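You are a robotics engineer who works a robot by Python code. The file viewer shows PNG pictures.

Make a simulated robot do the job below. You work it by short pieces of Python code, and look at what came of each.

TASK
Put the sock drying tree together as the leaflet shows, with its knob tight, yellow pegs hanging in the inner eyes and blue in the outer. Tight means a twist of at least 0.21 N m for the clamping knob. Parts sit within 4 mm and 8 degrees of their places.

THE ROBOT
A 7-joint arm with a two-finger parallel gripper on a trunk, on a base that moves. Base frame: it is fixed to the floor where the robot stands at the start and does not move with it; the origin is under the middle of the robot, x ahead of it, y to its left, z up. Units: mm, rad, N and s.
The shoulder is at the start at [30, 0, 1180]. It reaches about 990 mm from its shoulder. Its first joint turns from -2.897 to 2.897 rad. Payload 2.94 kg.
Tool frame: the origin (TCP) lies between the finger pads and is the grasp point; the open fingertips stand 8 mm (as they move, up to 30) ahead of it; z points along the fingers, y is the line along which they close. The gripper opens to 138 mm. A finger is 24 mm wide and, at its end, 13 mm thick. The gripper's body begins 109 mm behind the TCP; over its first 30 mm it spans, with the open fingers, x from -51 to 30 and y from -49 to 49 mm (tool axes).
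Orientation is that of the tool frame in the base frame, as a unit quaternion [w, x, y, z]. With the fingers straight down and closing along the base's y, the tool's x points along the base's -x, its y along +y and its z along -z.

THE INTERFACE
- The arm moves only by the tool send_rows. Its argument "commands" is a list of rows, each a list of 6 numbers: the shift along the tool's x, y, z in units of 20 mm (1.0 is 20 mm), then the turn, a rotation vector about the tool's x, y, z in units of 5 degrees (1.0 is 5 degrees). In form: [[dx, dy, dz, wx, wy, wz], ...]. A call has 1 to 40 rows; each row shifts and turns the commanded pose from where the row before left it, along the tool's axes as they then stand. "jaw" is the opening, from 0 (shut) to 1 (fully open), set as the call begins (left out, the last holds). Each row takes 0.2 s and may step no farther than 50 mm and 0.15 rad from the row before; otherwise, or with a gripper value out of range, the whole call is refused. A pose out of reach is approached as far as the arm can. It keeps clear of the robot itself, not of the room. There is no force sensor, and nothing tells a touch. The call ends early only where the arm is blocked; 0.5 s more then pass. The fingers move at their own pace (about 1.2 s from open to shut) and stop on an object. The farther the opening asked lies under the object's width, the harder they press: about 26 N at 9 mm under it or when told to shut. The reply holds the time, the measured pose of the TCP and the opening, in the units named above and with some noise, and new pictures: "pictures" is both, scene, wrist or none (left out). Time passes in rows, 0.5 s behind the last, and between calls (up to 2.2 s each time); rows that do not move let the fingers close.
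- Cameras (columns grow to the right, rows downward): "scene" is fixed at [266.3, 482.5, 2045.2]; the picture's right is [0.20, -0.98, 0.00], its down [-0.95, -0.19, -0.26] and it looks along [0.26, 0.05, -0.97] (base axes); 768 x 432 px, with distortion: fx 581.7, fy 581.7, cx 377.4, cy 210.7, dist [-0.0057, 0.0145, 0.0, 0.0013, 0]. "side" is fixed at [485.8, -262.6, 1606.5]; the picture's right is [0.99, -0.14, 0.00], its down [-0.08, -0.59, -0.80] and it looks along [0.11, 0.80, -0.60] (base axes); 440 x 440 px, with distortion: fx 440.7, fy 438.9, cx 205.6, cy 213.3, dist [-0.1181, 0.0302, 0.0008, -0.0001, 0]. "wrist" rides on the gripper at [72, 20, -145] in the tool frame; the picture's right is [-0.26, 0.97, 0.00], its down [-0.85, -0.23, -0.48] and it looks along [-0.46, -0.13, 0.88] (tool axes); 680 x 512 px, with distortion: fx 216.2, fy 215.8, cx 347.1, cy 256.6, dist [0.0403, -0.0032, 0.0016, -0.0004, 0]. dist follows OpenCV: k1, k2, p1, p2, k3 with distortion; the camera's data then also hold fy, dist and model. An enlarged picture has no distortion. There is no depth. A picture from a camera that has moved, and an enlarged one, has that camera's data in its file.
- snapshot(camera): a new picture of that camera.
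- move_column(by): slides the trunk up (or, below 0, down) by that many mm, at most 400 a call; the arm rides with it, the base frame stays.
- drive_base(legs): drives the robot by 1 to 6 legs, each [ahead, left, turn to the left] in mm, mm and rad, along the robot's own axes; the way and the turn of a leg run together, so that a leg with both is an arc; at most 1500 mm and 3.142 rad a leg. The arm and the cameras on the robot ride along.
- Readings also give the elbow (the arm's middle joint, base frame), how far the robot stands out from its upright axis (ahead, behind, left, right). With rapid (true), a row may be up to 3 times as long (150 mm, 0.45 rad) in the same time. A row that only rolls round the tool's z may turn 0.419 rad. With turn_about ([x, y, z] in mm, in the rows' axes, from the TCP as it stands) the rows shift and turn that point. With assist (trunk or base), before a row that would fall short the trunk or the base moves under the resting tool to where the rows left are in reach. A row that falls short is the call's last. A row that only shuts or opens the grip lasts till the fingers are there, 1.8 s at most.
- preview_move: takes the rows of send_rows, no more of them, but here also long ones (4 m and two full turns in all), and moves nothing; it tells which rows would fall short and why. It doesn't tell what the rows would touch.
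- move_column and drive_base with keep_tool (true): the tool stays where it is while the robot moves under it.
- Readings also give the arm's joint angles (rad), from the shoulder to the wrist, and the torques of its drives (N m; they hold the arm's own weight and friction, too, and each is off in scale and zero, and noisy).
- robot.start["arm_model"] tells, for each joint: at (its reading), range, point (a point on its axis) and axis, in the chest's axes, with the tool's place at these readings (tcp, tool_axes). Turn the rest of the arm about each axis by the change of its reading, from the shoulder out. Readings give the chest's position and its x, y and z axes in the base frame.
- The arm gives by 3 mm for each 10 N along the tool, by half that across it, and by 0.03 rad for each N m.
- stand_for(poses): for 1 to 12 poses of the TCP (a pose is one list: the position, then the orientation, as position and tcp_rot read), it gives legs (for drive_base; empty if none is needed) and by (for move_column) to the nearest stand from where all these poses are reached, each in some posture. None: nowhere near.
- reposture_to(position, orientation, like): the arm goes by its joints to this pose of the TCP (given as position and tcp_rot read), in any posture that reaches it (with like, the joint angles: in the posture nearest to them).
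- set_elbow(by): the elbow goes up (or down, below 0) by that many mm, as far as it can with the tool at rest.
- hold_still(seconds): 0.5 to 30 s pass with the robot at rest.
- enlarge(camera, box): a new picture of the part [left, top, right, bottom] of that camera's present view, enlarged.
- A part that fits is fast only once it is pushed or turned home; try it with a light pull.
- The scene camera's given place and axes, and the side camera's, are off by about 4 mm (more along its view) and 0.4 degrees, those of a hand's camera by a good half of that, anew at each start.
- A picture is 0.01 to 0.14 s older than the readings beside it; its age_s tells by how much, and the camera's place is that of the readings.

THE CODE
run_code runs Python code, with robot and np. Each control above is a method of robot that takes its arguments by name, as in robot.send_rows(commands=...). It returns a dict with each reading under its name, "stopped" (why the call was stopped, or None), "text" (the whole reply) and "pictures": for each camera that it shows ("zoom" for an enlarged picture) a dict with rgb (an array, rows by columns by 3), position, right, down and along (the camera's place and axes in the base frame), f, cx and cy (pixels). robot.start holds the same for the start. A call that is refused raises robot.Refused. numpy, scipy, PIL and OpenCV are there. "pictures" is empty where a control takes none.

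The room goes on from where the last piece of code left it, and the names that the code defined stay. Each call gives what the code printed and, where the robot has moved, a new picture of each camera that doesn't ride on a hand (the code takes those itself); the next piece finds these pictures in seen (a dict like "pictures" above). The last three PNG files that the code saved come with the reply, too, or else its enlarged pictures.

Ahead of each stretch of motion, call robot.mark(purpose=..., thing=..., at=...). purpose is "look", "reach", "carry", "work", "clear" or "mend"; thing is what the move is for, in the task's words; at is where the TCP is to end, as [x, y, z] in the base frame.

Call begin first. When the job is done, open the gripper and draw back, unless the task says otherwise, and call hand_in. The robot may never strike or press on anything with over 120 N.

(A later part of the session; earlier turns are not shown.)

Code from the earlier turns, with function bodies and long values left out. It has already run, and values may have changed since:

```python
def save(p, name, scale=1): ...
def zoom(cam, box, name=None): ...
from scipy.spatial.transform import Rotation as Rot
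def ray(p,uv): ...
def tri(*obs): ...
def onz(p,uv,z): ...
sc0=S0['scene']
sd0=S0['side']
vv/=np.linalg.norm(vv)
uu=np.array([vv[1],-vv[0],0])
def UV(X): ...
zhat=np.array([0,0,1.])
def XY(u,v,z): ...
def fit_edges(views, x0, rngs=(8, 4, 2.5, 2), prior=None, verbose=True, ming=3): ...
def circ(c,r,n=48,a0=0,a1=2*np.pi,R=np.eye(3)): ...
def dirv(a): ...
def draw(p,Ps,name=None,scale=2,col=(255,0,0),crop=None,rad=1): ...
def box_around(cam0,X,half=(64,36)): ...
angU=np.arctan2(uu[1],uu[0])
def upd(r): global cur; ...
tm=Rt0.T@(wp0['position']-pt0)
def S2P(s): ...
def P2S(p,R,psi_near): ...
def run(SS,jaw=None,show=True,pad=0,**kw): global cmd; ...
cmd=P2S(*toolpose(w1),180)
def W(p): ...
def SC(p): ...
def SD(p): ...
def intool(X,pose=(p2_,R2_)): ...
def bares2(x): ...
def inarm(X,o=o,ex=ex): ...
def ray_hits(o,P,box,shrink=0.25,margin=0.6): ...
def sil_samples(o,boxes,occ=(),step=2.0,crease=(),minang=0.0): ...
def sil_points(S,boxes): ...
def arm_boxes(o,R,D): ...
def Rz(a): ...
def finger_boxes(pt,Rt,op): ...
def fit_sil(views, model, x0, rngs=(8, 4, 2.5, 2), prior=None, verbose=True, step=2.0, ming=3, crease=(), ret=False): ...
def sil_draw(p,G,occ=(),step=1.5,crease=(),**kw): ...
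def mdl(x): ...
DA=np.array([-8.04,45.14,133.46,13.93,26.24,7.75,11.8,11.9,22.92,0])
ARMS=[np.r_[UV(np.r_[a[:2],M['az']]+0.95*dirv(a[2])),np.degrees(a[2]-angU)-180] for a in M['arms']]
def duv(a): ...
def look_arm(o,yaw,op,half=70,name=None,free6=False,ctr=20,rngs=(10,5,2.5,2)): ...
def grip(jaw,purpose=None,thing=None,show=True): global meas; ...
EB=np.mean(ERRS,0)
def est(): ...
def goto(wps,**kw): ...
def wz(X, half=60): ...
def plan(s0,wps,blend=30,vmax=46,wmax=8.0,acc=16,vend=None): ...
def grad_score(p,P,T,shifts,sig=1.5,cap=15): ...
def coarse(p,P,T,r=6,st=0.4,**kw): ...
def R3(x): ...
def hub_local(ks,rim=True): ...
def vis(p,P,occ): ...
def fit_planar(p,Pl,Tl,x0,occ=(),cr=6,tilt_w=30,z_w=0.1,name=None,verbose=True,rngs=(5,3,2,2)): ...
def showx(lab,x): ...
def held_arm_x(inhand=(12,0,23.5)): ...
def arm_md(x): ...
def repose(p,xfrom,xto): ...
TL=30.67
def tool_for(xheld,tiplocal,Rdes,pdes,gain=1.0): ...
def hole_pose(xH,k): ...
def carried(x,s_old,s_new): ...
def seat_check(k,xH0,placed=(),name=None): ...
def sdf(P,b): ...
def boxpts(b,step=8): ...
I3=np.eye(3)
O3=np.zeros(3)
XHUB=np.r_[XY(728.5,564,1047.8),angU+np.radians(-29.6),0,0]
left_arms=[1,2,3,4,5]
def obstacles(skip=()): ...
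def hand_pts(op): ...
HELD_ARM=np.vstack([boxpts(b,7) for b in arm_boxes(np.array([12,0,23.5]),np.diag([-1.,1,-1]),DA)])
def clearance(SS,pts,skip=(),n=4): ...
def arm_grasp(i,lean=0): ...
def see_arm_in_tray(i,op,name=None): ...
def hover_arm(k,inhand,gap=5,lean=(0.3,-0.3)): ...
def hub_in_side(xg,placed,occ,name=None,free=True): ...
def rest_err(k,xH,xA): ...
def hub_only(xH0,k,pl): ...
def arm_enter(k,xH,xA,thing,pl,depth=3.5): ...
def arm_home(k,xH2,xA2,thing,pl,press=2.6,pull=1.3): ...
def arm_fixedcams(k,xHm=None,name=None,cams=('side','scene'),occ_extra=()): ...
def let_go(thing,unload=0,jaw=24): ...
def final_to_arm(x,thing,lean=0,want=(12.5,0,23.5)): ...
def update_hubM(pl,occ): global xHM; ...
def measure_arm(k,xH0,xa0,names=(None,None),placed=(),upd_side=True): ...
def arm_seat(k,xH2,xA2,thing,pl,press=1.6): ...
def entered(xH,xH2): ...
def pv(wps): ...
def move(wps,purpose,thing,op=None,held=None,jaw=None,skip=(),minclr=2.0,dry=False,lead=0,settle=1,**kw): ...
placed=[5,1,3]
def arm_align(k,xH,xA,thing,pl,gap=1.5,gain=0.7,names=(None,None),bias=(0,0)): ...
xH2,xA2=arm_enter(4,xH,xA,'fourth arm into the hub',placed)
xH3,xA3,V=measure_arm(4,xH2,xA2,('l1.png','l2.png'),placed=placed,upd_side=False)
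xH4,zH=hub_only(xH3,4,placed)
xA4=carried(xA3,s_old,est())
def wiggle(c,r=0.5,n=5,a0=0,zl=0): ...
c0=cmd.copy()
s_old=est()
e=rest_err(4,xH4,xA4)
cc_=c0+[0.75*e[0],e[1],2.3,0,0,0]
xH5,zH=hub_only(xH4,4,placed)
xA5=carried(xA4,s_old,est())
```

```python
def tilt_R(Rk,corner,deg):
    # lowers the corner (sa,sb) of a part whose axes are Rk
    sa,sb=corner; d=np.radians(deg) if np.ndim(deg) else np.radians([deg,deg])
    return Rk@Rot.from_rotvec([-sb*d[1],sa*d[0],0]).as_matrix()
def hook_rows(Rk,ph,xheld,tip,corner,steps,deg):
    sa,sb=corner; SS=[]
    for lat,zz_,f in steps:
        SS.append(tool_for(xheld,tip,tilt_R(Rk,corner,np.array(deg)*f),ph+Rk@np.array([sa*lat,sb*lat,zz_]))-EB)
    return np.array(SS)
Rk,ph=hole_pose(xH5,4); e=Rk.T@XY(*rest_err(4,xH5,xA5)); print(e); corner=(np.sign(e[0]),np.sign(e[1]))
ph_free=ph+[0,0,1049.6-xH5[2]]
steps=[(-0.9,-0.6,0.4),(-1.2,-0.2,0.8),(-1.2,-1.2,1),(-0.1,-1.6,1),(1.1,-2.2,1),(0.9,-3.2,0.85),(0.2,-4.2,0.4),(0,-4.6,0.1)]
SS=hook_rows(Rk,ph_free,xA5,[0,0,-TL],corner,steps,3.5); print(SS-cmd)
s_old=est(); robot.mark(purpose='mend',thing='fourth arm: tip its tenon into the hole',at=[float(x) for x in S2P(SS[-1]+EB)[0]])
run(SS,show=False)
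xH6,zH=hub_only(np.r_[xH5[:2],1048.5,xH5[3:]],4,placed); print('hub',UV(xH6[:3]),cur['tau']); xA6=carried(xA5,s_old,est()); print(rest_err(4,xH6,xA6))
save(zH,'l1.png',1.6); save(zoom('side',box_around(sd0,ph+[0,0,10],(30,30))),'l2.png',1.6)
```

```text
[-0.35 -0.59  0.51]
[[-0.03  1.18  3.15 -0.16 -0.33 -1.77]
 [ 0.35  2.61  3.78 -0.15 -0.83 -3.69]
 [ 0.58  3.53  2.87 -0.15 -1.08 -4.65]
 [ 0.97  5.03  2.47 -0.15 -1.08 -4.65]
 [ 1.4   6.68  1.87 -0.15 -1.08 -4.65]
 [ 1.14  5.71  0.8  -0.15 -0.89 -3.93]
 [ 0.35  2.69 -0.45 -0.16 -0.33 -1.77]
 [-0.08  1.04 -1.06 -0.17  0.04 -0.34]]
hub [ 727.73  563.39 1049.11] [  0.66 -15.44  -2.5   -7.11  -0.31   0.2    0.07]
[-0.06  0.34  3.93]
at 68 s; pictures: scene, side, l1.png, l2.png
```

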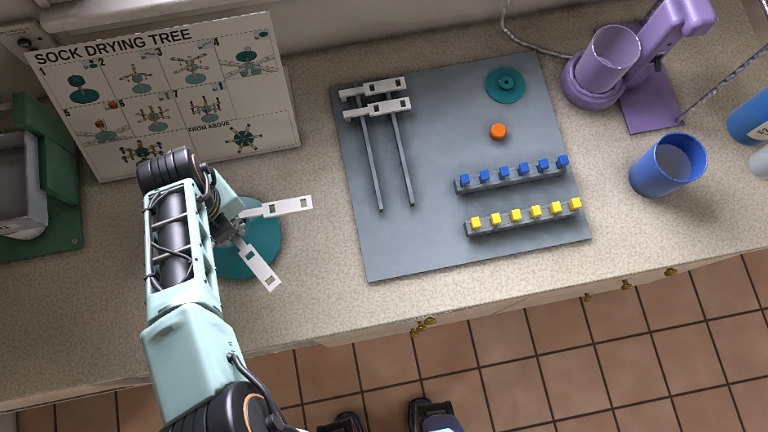

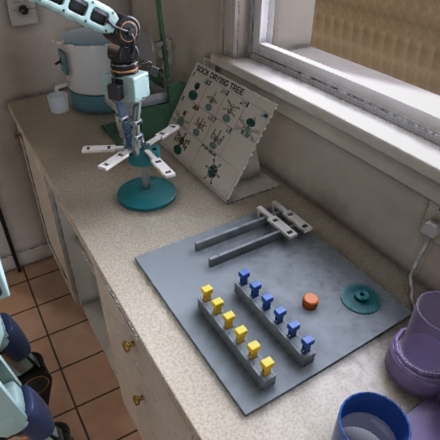

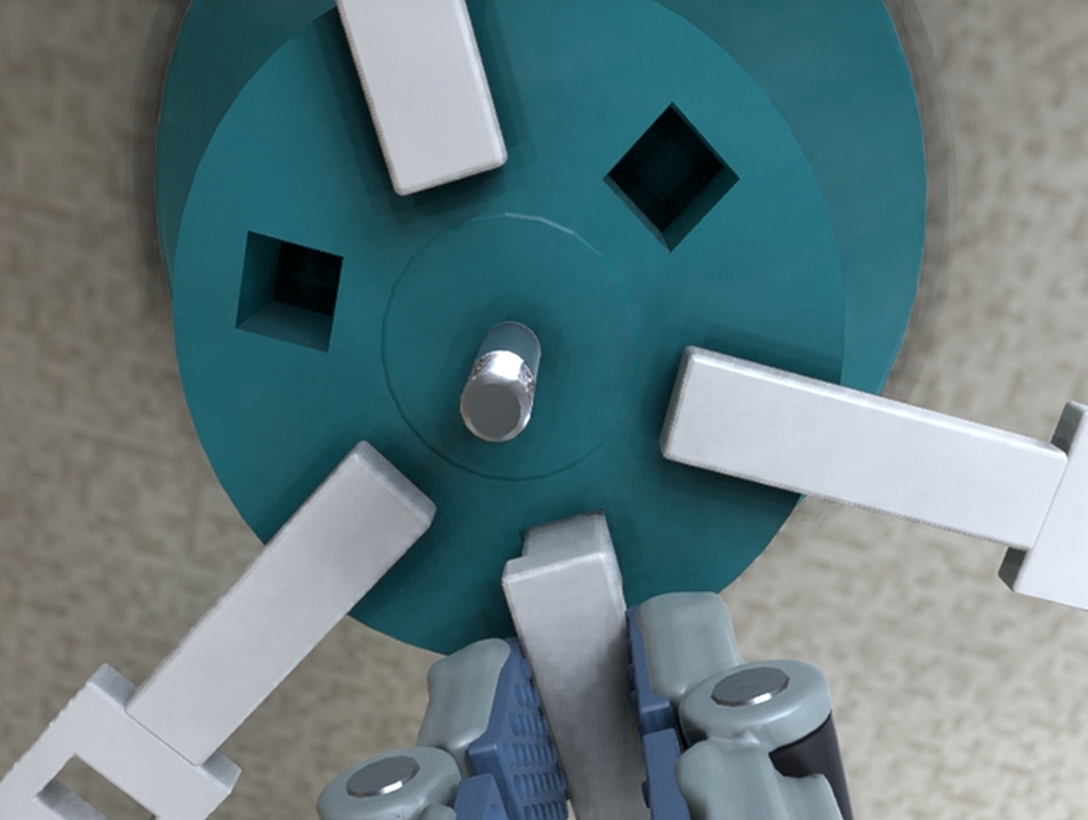

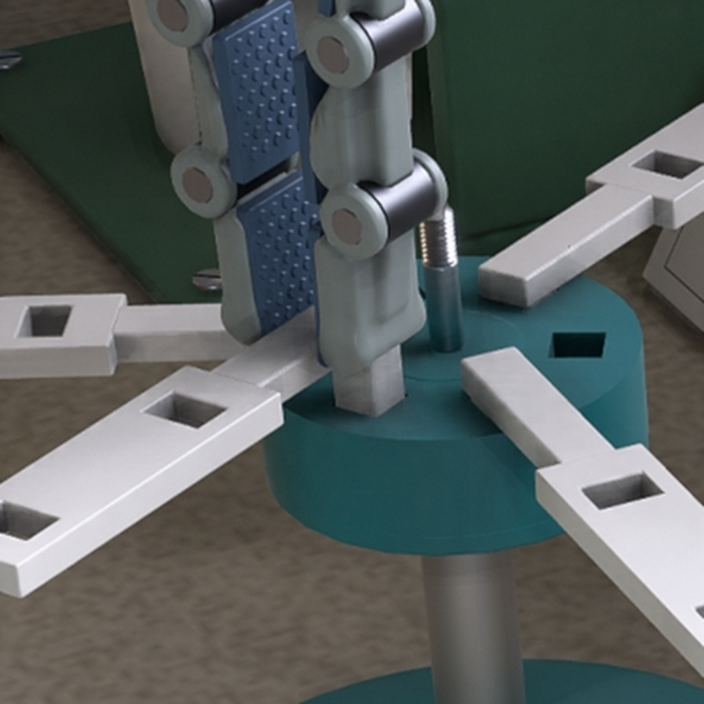

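```python
def arm_seat(k,xH2,xA2,thing,pl,press=1.6):
    Rk,ph=hole_pose(xH2,k); dep=rest_err(k,xH2,xA2)[2]
    t1=tool_for(xA2,[0,0,-TL],Rk,ph-Rk[:,2]*(dep+4)); tp=tool_for(xA2,[0,0,-TL],Rk,ph-Rk[:,2]*(22.92+press))
    robot.mark(purpose='work',thing=thing,at=[float(x) for x in S2P(tp)[0]]); run(np.vstack([[t1-EB],plan(t1-EB,[tp-EB],acc=8,vend=3)]),show=False)
    xs,x=seat_check(k,xH2,placed=pl,name='l1.png'); print('hub shift',UV(xs[:3]-xH2[:3]),'tau',cur['tau']); return xs,x
xHs,xs_=arm_seat(4,xH6,xA6,'press fourth arm home',placed)
```

```text
n 388 med|r| 0.20 frac<0.6: 0.79
hub uvz [ 727.79  563.64 1046.86] yaw -29.44 tilt about u,v [-0.   -0.18]
arm gap 0.42 xy [-0.03  0.16] droop, yaw [ 0.45 -0.18]  TCP above hub 32.10
hub shift [ 0.06  0.25 -2.25] tau [  0.29 -13.53  -2.1   -5.43  -0.06  -0.18   0.  ]
at 69 s; pictures: scene, side, l1.png, l2.png
```

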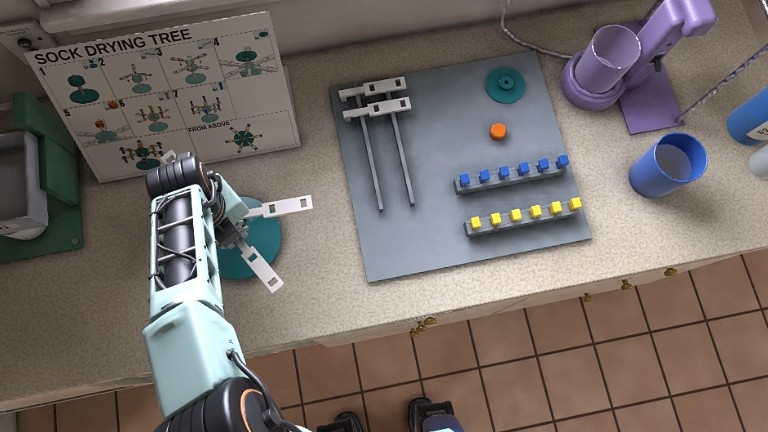

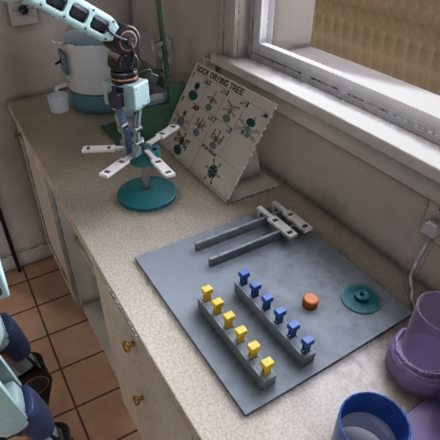

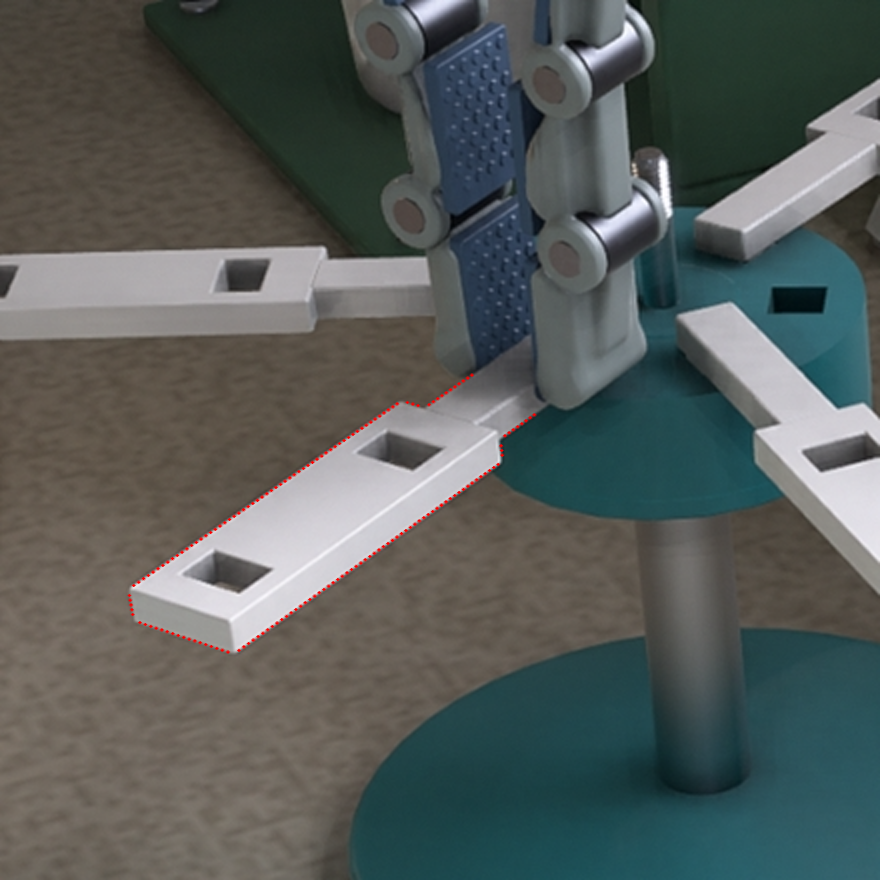

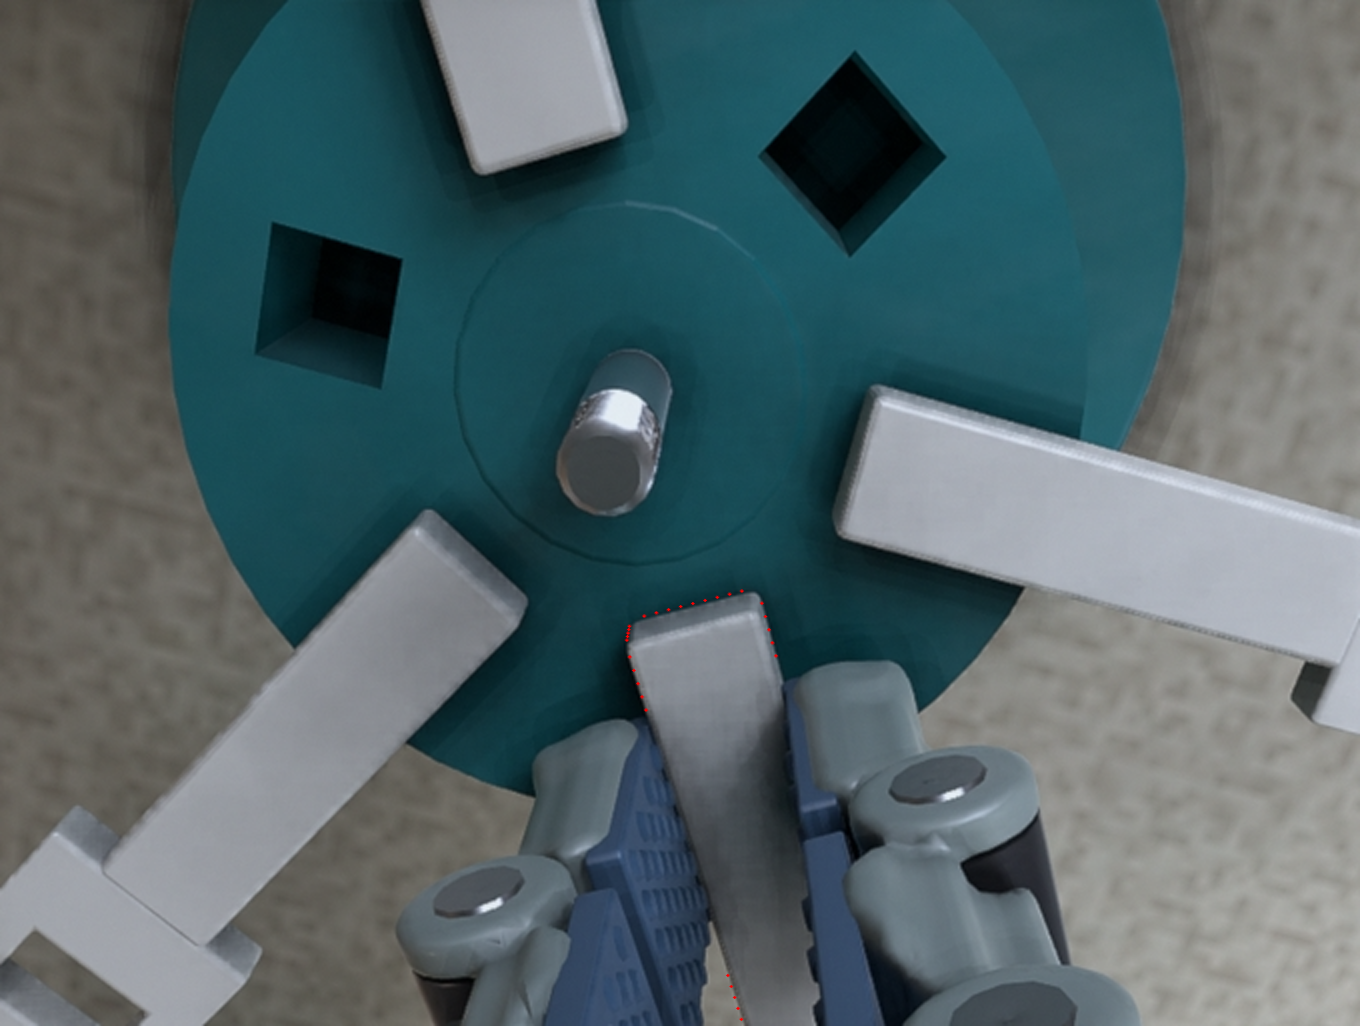

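```python
let_go('fourth arm',unload=1.8,jaw=23); placed=[5,1,3,4]
ARMS[4][:3]=[938.0,306.6,941.3]; ARMS[5][:3]=[986.1,307.0,941.3]; ARMS[4][3]=ARMS[5][3]=90.35
s=est(); g=arm_grasp(4,2)+[0,0,8,0,0,0]
move([s+[0,0,70,0,0,0],g+[-40,0,140,0,0,0],g],'reach','fifth arm of the drying tree',op=23,jaw=28,blend=[(45,70),(110,110)],vend=8,lead=0)
x=see_arm_in_tray(4,28,'l1.png')
```

```text
rows 15 clear [('placed4_0', (4.3, 0)), ('arm4_0', (4.6, 14)), ('arm4_2', (6.4, 14)), ('hub', (6.8, 0))]
rows 16 t 73.3 at [936.79 295.32 973.21  90.01   1.91   0.21] err [-1.12  0.29 -1.75 -0.38 -0.17 -0.01] open 28.3 
  q [-0.04  1.2  -0.31  0.72  0.31  1.21  1.39] tau [  0.03 -24.88  -1.66  -6.6   -0.01  -0.14   0.08] chest z 1228.6
n 146 med|r| 0.17 frac<0.6: 1.00
arm uvz [938.2  305.98 941.26] yaw -89.21 tilt about u,v [ 0.   -0.01]
in tool [11.38  0.05 31.54]
at 73 s; pictures: scene, side, l1.png
```

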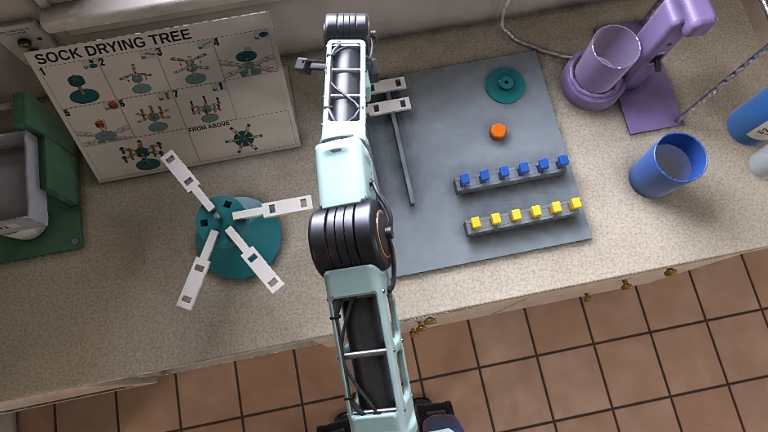

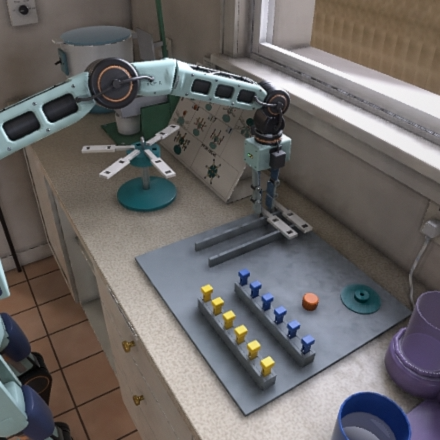

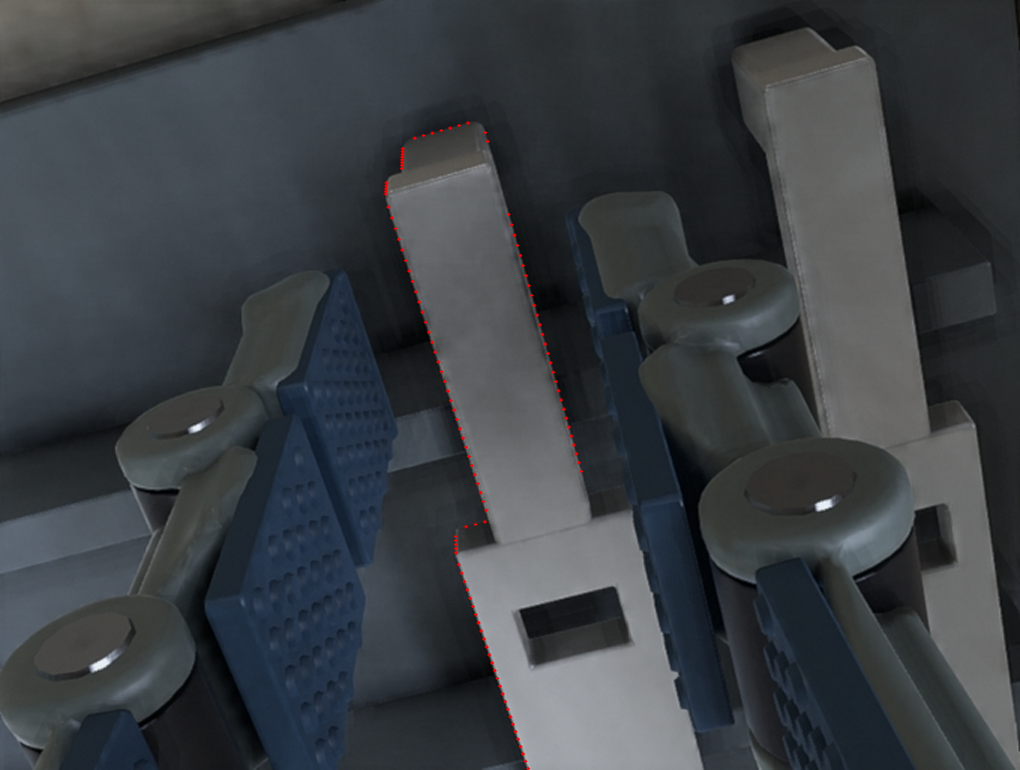

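```python
FLIP=np.diag([-1.,1,-1])
def x_from(p,R):
    zt=R[:,2]; ax=np.cross(zhat,zt); n=np.linalg.norm(ax); rv=ax/max(n,1e-12)*np.arctan2(n,zt[2]); e=(Rot.from_rotvec(-rv).as_matrix()@R)[:,0]
    return np.r_[p,np.arctan2(e[1],e[0]),rv[:2]]
def held_arm_x(inhand,Rin=None):
    pt,Rt=S2P(est()); return x_from(pt+Rt@np.array(inhand),Rt@(FLIP if Rin is None else Rin))
def see_held_arm(inh0,name=None):
    pt,Rt=S2P(est()); occ=finger_boxes(pt,Rt,14); x0=held_arm_x(inh0); z=wz(x0[:3]+dirv(x0[3])*22,half=75)
    x=fit_sil([(z,occ)],arm_md,x0,rngs=(8,4,2.5,2),step=1.0,prior=lambda x:np.r_[(x[2]-x0[2])/0.7,(x[4:]-x0[4:])*10])
    if name: sil_draw(z,arm_md(x),occ,name=name,scale=1.6)
    ih=intool(x[:3],(pt,Rt)); Rin=Rt.T@R3(x[3:]); print('in hand',ih,'rot vs square',np.degrees(Rot.from_matrix(Rin@FLIP.T).as_rotvec())); return ih,Rin
def hover_tilted(k,inh,Rin,corner,deg=3.5,gap=5,lat=-1.2):
    Rk,ph=hole_pose(XHUB,k); Rd=tilt_R(Rk,corner,deg); tip=ph+Rk@np.array([corner[0]*lat,corner[1]*lat,gap])
    Rt=Rd@Rin.T; psi=(np.degrees(XHUB[3]-angU)+60*k+180)%360
    return P2S(tip-Rd@[0,0,-TL]-Rt@np.array(inh),Rt,psi)
def descend_to(x,thing,want=(12.5,0,23.6)):
    pt,Rt=S2P(est()); dlt=intool(x[:3],(pt,Rt))-np.array(want); dyaw=(np.degrees(x[3]-angU)-est()[3])%360-180
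    goto([est()+np.r_[UV(Rt@dlt),dyaw,0,0]],purpose='reach',thing=thing,acc=6,vend=4,show=False)
descend_to(x,'fifth arm of the drying tree')
x=see_arm_in_tray(4,28); ih=intool(x[:3],S2P(est()))
if abs(ih[2]-23.7)<1.2:
    grip(0); left_arms.remove(4)
    inh,Rin=see_held_arm(ih*[1,0,1],'l1.png')
```

```text
n 142 med|r| 0.15 frac<0.6: 0.96
arm uvz [938.98 305.84 941.42] yaw -89.29 tilt about u,v [ 0.   -0.01]
in tool [12.34  0.88 23.47]
rows 1 t 74.9 at [937.21 294.32 964.83  90.54   1.99   0.2 ] err [-1.04  0.41 -2.2  -0.3  -0.09 -0.02] open 14.6 
  q [-0.04  1.22 -0.3   0.73  0.31  1.2   1.38] tau [  0.11 -24.84  -1.77  -6.97  -0.08  -0.06   0.06] chest z 1228.6
n 89 med|r| 0.12 frac<0.6: 1.00
in hand [12.09  0.05 23.88] rot vs square [ 2.44  0.36 -0.17]
at 75 s; pictures: scene, side, l1.png
```

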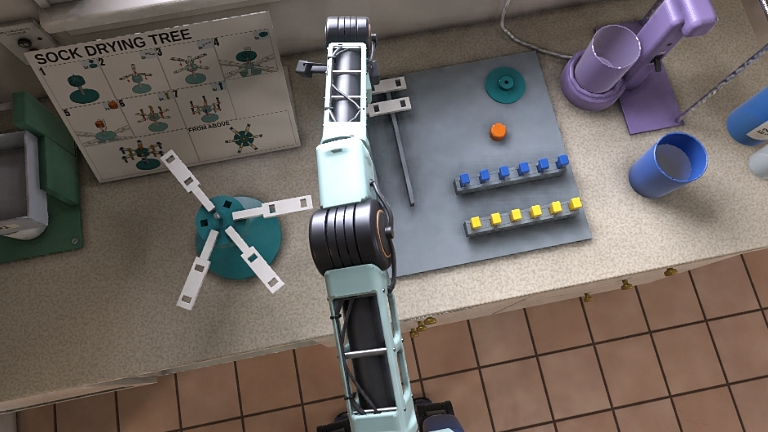

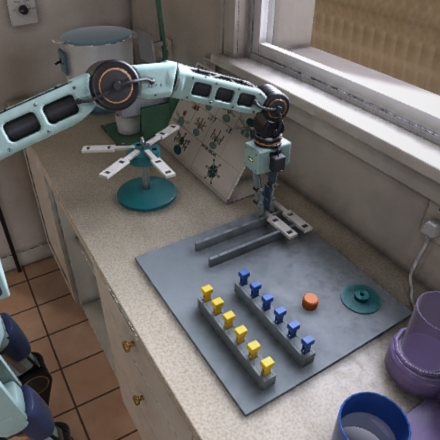

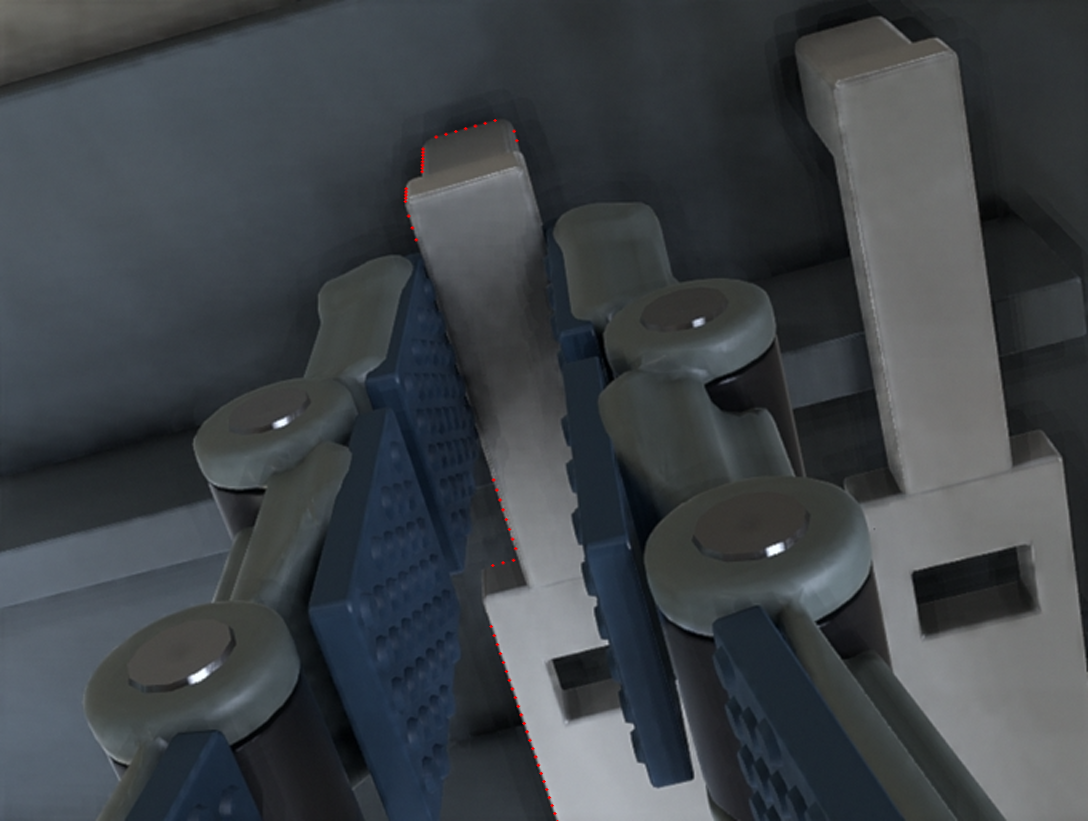

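```python
XHUB[:3]=XY(727.6,563.3,1049.3); XHUB[3]=angU+np.radians(-29.5); XHUB[4:]=np.radians(-0.18)*uu[:2]+np.radians(0.08)*vv[:2]
update_hubM(placed,[])
for sb in (1,-1): print(sb,hover_tilted(2,inh,Rin,(-1,sb)))
def measure_arm2(k,xH0,inh,Rin,placed,names=('l1.png','l2.png')):
    pt,Rt=S2P(est()); occf=finger_boxes(pt,Rt,14); xa0=held_arm_x(inh,Rin)
    e=dirv(xH0[3]+k*np.pi/3); zH=wz(xH0[:3]+e*8,half=85)
    oc=[(xH0[:3]+[0,0,18],np.eye(3),[4.5,4.5,19])]
    for j in placed:
        Rk,ph=hole_pose(xH0,j); oc+=arm_boxes(ph+Rk@[0,0,8.3],Rk,DA+[-.5,0,0,1,1,1,0,0,0,0])[:2]
    Pl,Tl=hub_local([j for j in range(6) if j not in placed]); P2,T2=circ(O3,45.05,n=200); Pl=np.vstack([Pl[:-72],P2]); Tl=np.vstack([Tl[:-72],T2])
    occ=occf+arm_md(xa0)[0]+oc; tr=lambda x,k:(x[:3]+Pl[k]@R3(x[3:]).T,Tl[k]@R3(x[3:]).T)
    x=xH0.copy(); kk=vis(zH,tr(x,slice(None))[0],occ); x[:3]+=coarse(zH,*tr(x,kk),r=4)
    for b in range(1,len(oc)): oc[b]=(oc[b][0]+x[:3]-xH0[:3],)+tuple(oc[b][1:])
    kk=vis(zH,tr(x,slice(None))[0],occf+arm_md(xa0)[0]+oc)
    xH=fit_edges([lambda x:(zH,*tr(x,kk))],x,rngs=(5,3,2,2),prior=lambda x:np.r_[(x[2]-xH0[2])*0.3,(x[3:]-xH0[3:])*300])
    draw(zH,tr(xH,kk)[0],names[0],scale=1.7)
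    ih,Ri=see_held_arm2(inh,Rin,names[1]); xA=held_arm_x(ih,Ri)
    Rk,ph=hole_pose(xH,k); showx('hub',xH); print('tip in hole frame',Rk.T@(xA[:3]+R3(xA[3:])@[0,0,-TL]-ph),'rot',np.degrees(Rot.from_matrix(Rk.T@R3(xA[3:])).as_rotvec()))
    return xH,xA,ih,Ri
def see_held_arm2(inh0,Rin0,name=None):
    pt,Rt=S2P(est()); occ=finger_boxes(pt,Rt,14); x0=held_arm_x(inh0,Rin0); z=wz(x0[:3]+dirv(x0[3])*22,half=75)
    x=fit_sil([(z,occ)],arm_md,x0,rngs=(8,4,2.5,2),step=1.0,prior=lambda x:np.r_[(x[2]-x0[2])/0.3,(x[4:]-x0[4:])*10])
    if name: sil_draw(z,arm_md(x),occ,name=name,scale=1.6)
    ih=intool(x[:3],(pt,Rt)); Rin=Rt.T@R3(x[3:]); print('in hand',ih,'rot vs square',np.degrees(Rot.from_matrix(Rin@FLIP.T).as_rotvec())); return ih,Rin
corner=min([(-1,1),(-1,-1)],key=lambda c:np.hypot(*hover_tilted(2,inh,Rin,c)[4:]))
s=est(); tg=hover_tilted(2,inh,Rin,corner)
move([np.r_[s[:2]-[50,0],1100,s[3]+5,0,0],np.r_[800,480,1175,190,0,0],tg+[3,-5,55,-12,0,0],tg],'carry','fifth arm to the hub',op=14,held=HELD_ARM,skip=('rail',),blend=[(130,150),150,(80,48)],vend=8)
xH,xA,inh,Rin=measure_arm2(2,XHUB,inh,Rin,placed)
```

```text
stand moved [-0.    0.11] 0.04 deg
1 [ 726.29  603.3  1109.37  270.42    0.94    3.69]
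-1 [ 730.59  603.34 1109.23  270.38   -6.06    3.63]
rows 28 clear [('hub', (4.8, 27)), ('counter', (10.1, 0)), ('placed1_0', (12.7, 27)), ('placed3_0', (12.7, 27))]
rows 29 t 81.2 at [ 727.77  605.13 1109.2   270.      1.31    4.17] err [ 0.69  1.4  -2.34 -0.46  0.28  0.26] open 13.8 
  q [-0.22  0.57  0.35  1.52 -0.16  1.03 -0.98] tau [  0.01 -17.55   1.6   -7.18   0.06  -0.13   0.09] chest z 1228.6
n 143 med|r| 0.18 [139] of [159]
n 90 med|r| 0.07 frac<0.6: 1.00
in hand [12.2   0.12 23.75] rot vs square [2.47 0.26 0.01]
hub uvz [ 726.22  562.35 1048.86] yaw -29.11 tilt about u,v [-0.35  0.14]
tip in hole frame [ 2.04 -2.75  5.67] rot [-3.6  -3.76 -0.56]
at 81 s; pictures: scene, side, l1.png, l2.png
```

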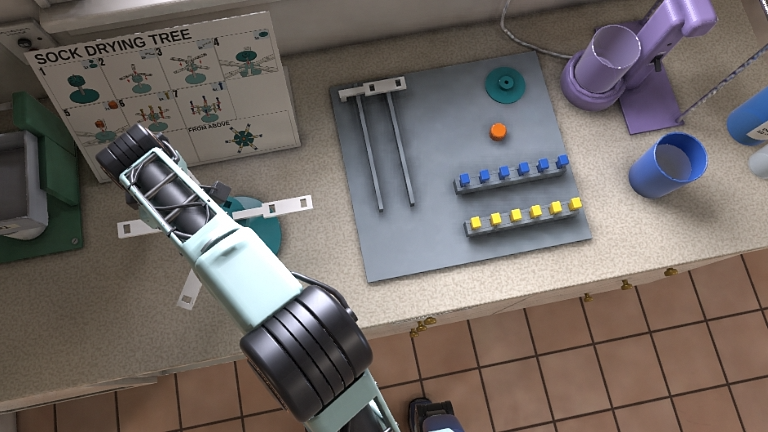

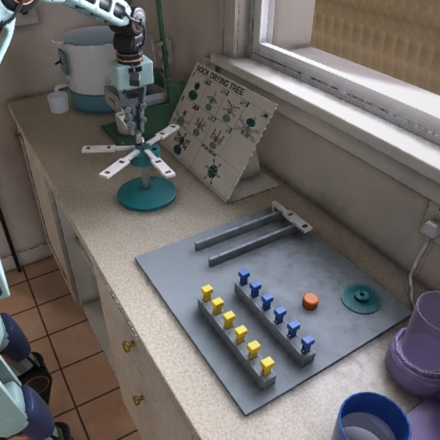

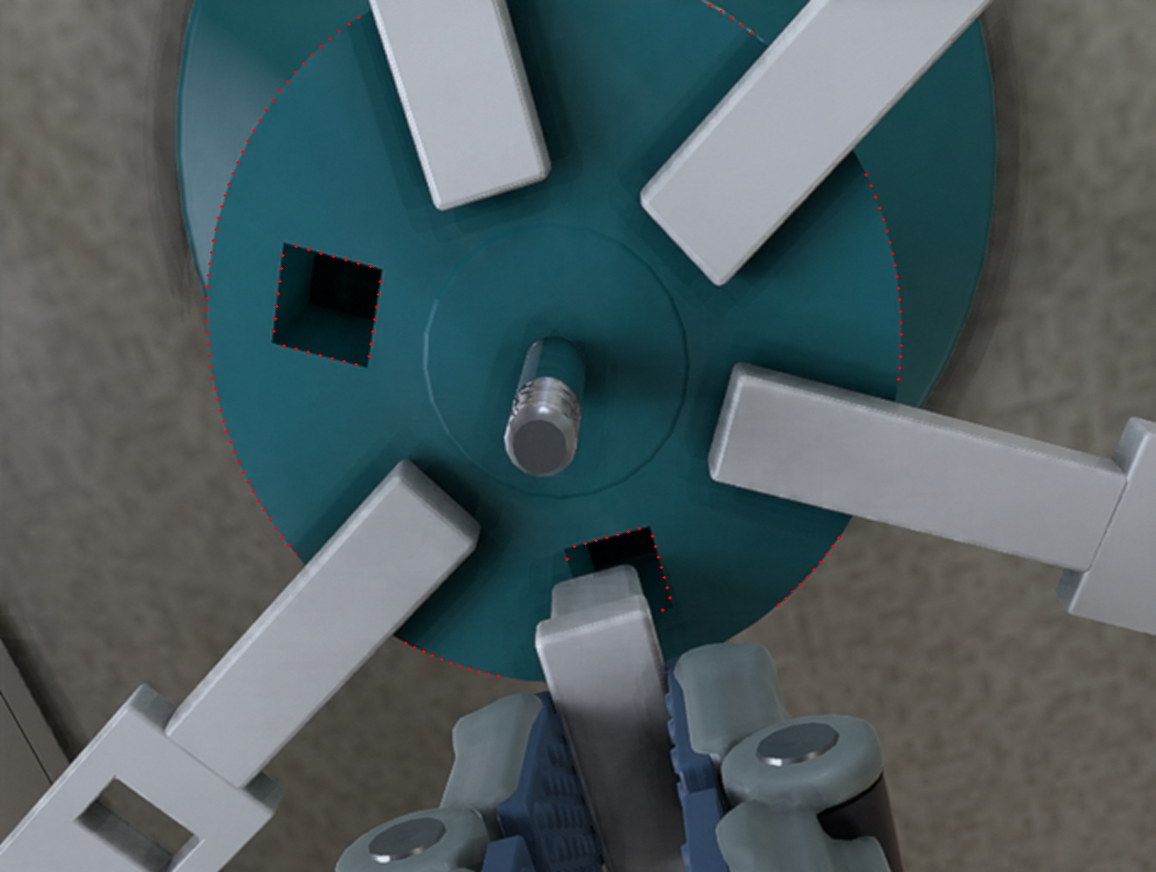

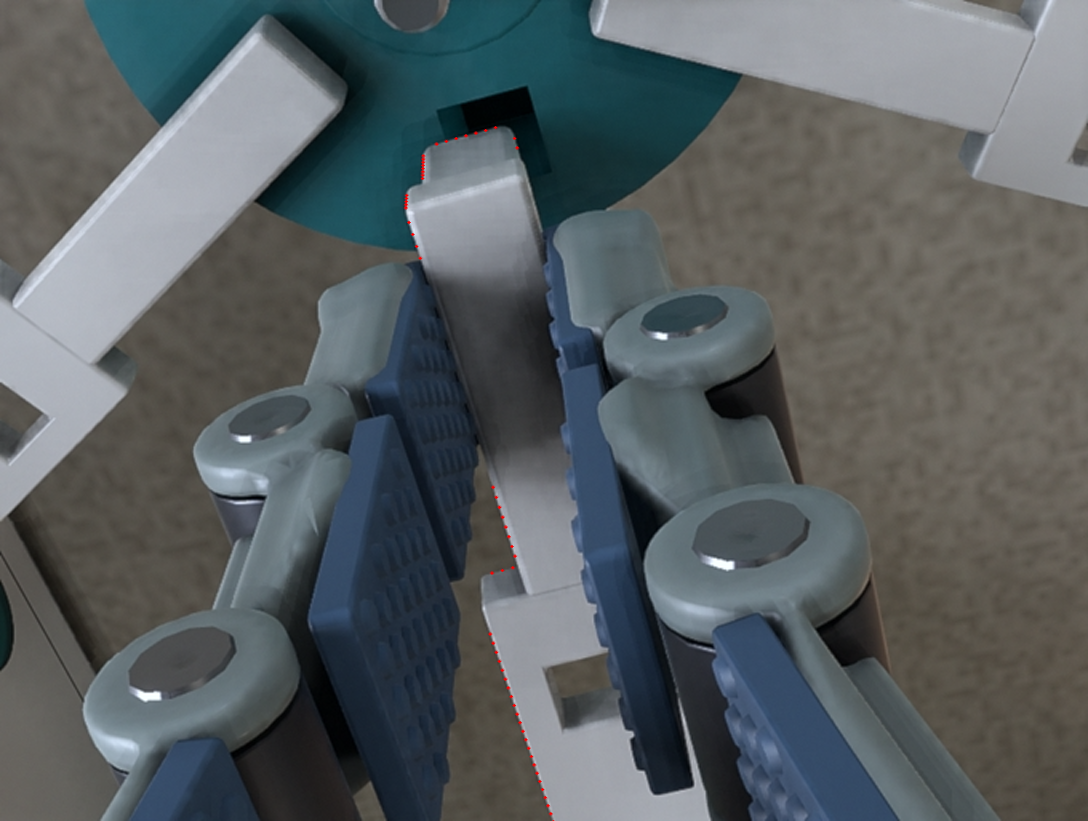

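```python
STEPS=[(-1.2,1.5,1),(-1.2,-1.2,1),(-0.1,-1.6,1),(1.1,-2.2,1),(0.9,-3.2,0.85),(0.2,-4.2,0.4),(0,-4.6,0.1)]
def hub_fit2(xH0,k,pl,xA):
    pt,Rt=S2P(est()); zH=wz(xH0[:3]+dirv(xH0[3]+k*np.pi/3)*8,half=88)
    oc=finger_boxes(pt,Rt,14)+arm_md(xA)[0]+[(xH0[:3]+[0,0,18],np.eye(3),[4.5,4.5,19])]
    for j in pl:
        Rk,ph=hole_pose(xH0,j); oc+=arm_boxes(ph+Rk@[0,0,8.3],Rk,DA+[-1,0,0,2,2,1,0,0,0,0])[:2]
    free=[j for j in range(6) if j not in list(pl)+[k]]
    Pl,Tl=circ(O3,45.05,n=200)
    if free:
        P2,T2=hub_local(free,rim=False); Pl=np.vstack([Pl,P2]); Tl=np.vstack([Tl,T2])
    tr=lambda x,k:(x[:3]+Pl[k]@R3(x[3:]).T,Tl[k]@R3(x[3:]).T); kk=vis(zH,tr(xH0,slice(None))[0],oc)
    best=max(((grad_score(zH,*tr(xH0,kk),[np.array([a,b,c])])[0],a,b,c) for a in np.arange(-1.6,1.7,.4) for b in np.arange(-1.6,1.7,.4) for c in (-4.5,-3,-1.5,0,1.5)))
    x=xH0.copy(); x[:3]+=best[1:]
    xH=fit_edges([lambda x:(zH,*tr(x,kk))],x,rngs=(4,3,2,2),prior=lambda x:np.r_[(x[3:]-xH0[3:])*500],verbose=False)
    return xH,zH,tr(xH,kk)[0]
def arm_hook(k,xH,xA,corner,thing,pl):
    xm=xH.copy(); xm[:3]=0.85*xH[:3]+0.15*XHUB[:3]; Rk,ph=hole_pose(xm,k); s_old=est()
    SS=hook_rows(Rk,ph,xA,[0,0,-TL],corner,STEPS,3.5)
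    robot.mark(purpose='carry',thing=thing,at=[float(x) for x in S2P(SS[-1]+EB)[0]]); run(SS,show=False)
    xA2=carried(xA,s_old,est()); xH2,zH,P=hub_fit2(xm,k,pl,xA2); e=rest_err(k,xH2,xA2)
    print('hub shift',UV(xH2[:3]-xm[:3]),'hole-tip',e,'tau',cur['tau']); draw(zH,P,'l1.png',scale=1.6); save(zoom('side',box_around(sd0,ph+[0,0,10],(30,30))),'l2.png',1.6)
    return xH2,xA2,e
def arm_seat(k,xH2,xA2,thing,pl,press=1.6):
    Rk,ph=hole_pose(xH2,k); dep=rest_err(k,xH2,xA2)[2]; s_old=est()
    t1=tool_for(xA2,[0,0,-TL],Rk,ph-Rk[:,2]*(dep+4)); tp=tool_for(xA2,[0,0,-TL],Rk,ph-Rk[:,2]*(22.92+press))
    robot.mark(purpose='work',thing=thing,at=[float(x) for x in S2P(tp)[0]]); run(np.vstack([[t1-EB],plan(t1-EB,[tp-EB],acc=8,vend=3)]),show=False)
    xA3=carried(xA2,s_old,est()); xH3,zH,P=hub_fit2(xH2,k,pl,xA3); print('seated: hub shift',UV(xH3[:3]-xH2[:3]),'hole-tip',rest_err(k,xH3,xA3),'tau',cur['tau'])
    draw(zH,P,'l1.png',scale=1.6); save(zoom('side',box_around(sd0,ph+[0,0,10],(30,30))),'l2.png',1.6); return xH3,xA3
xH2,xA2,e=arm_hook(2,xH,xA,corner,'fifth arm into the hub',placed)
if e[2]>3: xH3,xA3=arm_seat(2,xH2,xA2,'press fifth arm home',placed)
```

```text
hub shift [0.24 0.27 0.27] hole-tip [0.26 0.3  4.87] tau [ -0.05 -18.87   1.59  -6.2    0.18   0.55   0.1 ]
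seated: hub shift [ 0.17  0.1  -2.13] hole-tip [ 0.25  0.25 22.39] tau [ -0.28 -16.01   0.92  -6.09  -0.04   0.13   0.07]
at 84 s; pictures: scene, side, l1.png, l2.png
```

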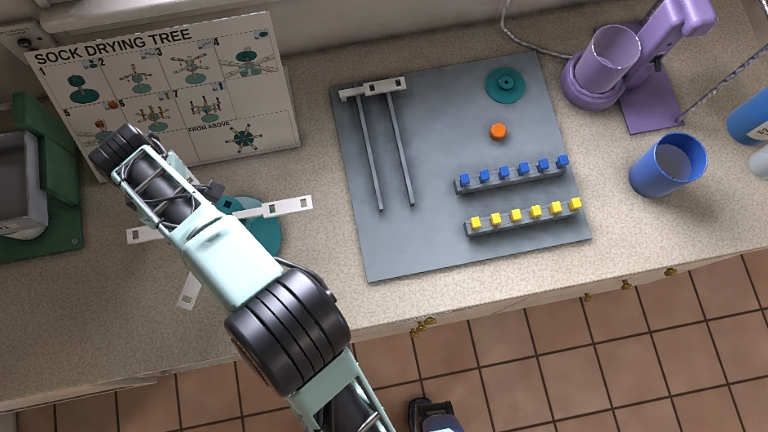

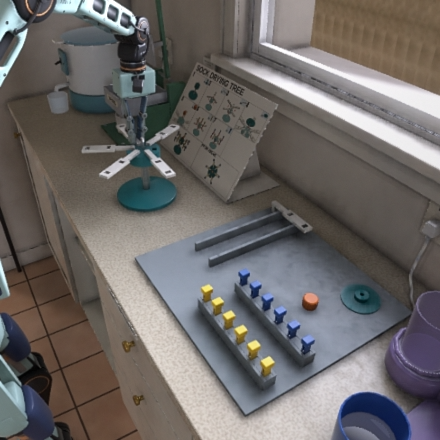

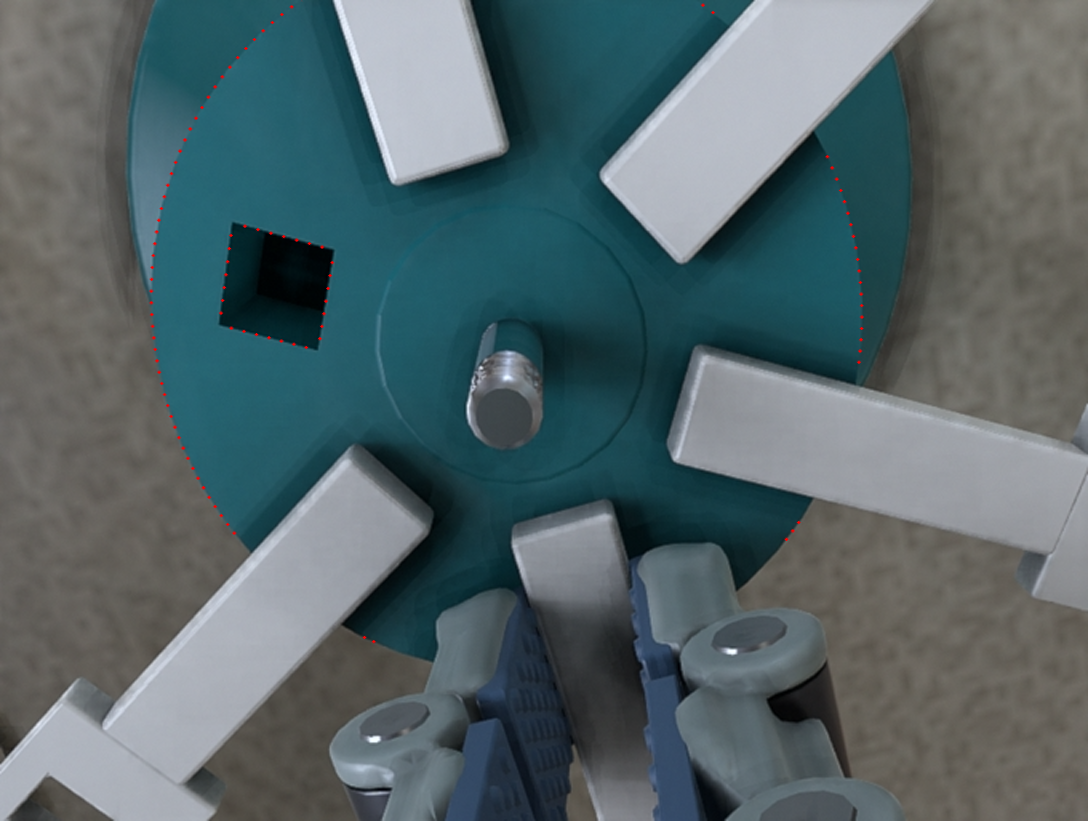

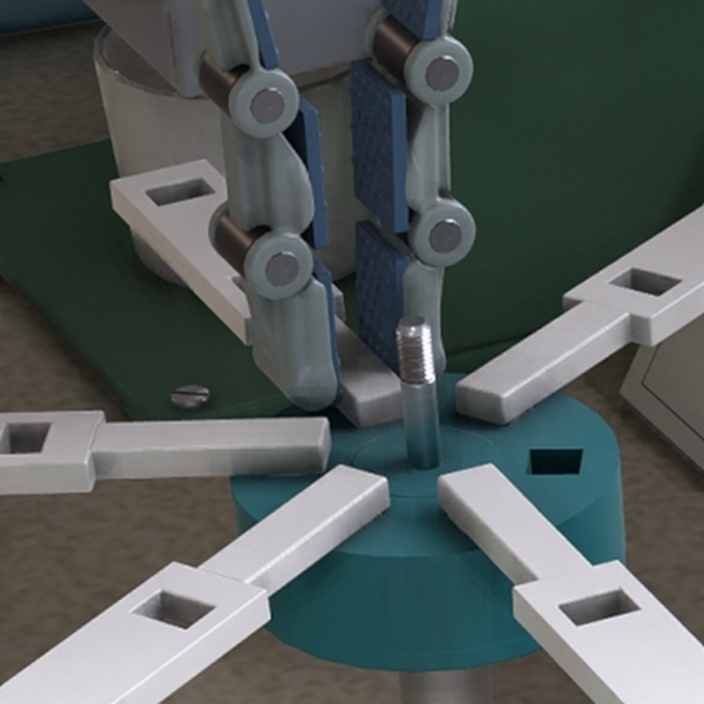

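```python
zs=zoom('scene',[20,0,280,70],'l1.png'); zs2=zoom('side',[200,30,440,270],'l2.png')
def line_uz(obs):
    A=[];b=[]
    for p,uv in obs:
        o,d=ray(p,uv); o=UV(o); d=UV(d); n=np.array([d[2],-d[0]]); n/=np.linalg.norm(n); A.append(n); b.append(n@[o[0],o[2]])
    return np.linalg.lstsq(np.array(A),np.array(b),rcond=None)[0]
print(line_uz([(SC(sc0),(100,21)),(SD(sd0),(300,96))]))
print('leaflet top right',UV(tri((SC(sc0),(269,11)),(SD(sd0),(278,104)))[0]),'bottom right',UV(tri((SC(sc0),(300,146)),(SD(sd0),(225,206)))[0]))
```

```text
[1041.81 1219.83]
leaflet top right [1049.72  413.18 1165.33] bottom right [901.26 415.64 891.87]
at 84 s; pictures: l1.png, l2.png
```

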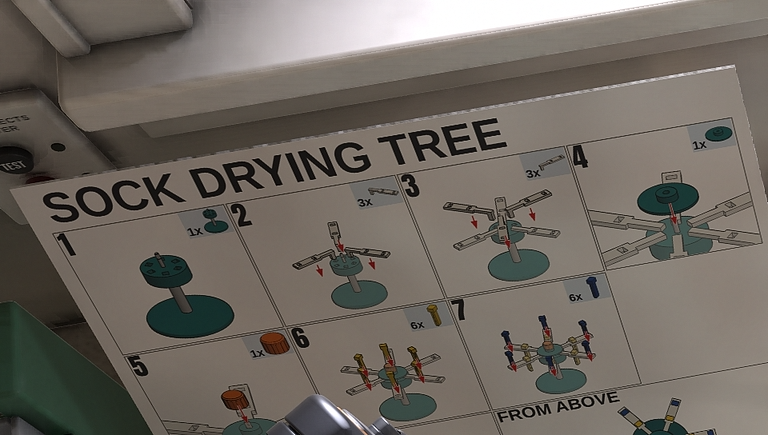

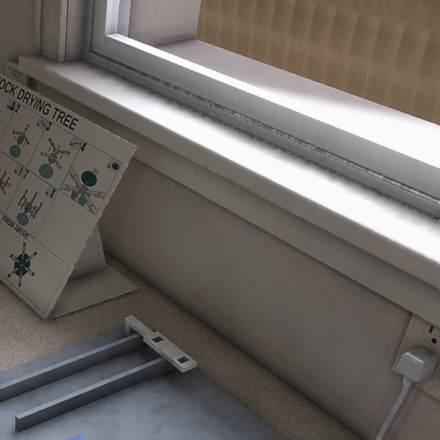

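```python
pt,Rt=S2P(est()); cpos=pt+Rt@tm
a=zoom('scene',box_around(sc0,cpos,(50,36)),'l1.png'); b=zoom('side',box_around(sd0,cpos+[0,0,20],(45,45))); 
cb=(np.array([75,20,-165]),I3,[25,25,25]); PB=pt+boxpts(cb,25)@Rt.T
draw(SC(a),PB,'l1.png',scale=1.5,rad=2); draw(SD(b),PB,'l2.png',scale=2,rad=2)
for z in (1120,1140,1160): print(UV(onz(SC(sc0),(296,65),z)))
```

```text
[ 963.03  385.   1120.  ]
[ 951.44  384.16 1140.  ]
[ 939.86  383.33 1160.  ]
at 84 s; pictures: l1.png, l2.png
```

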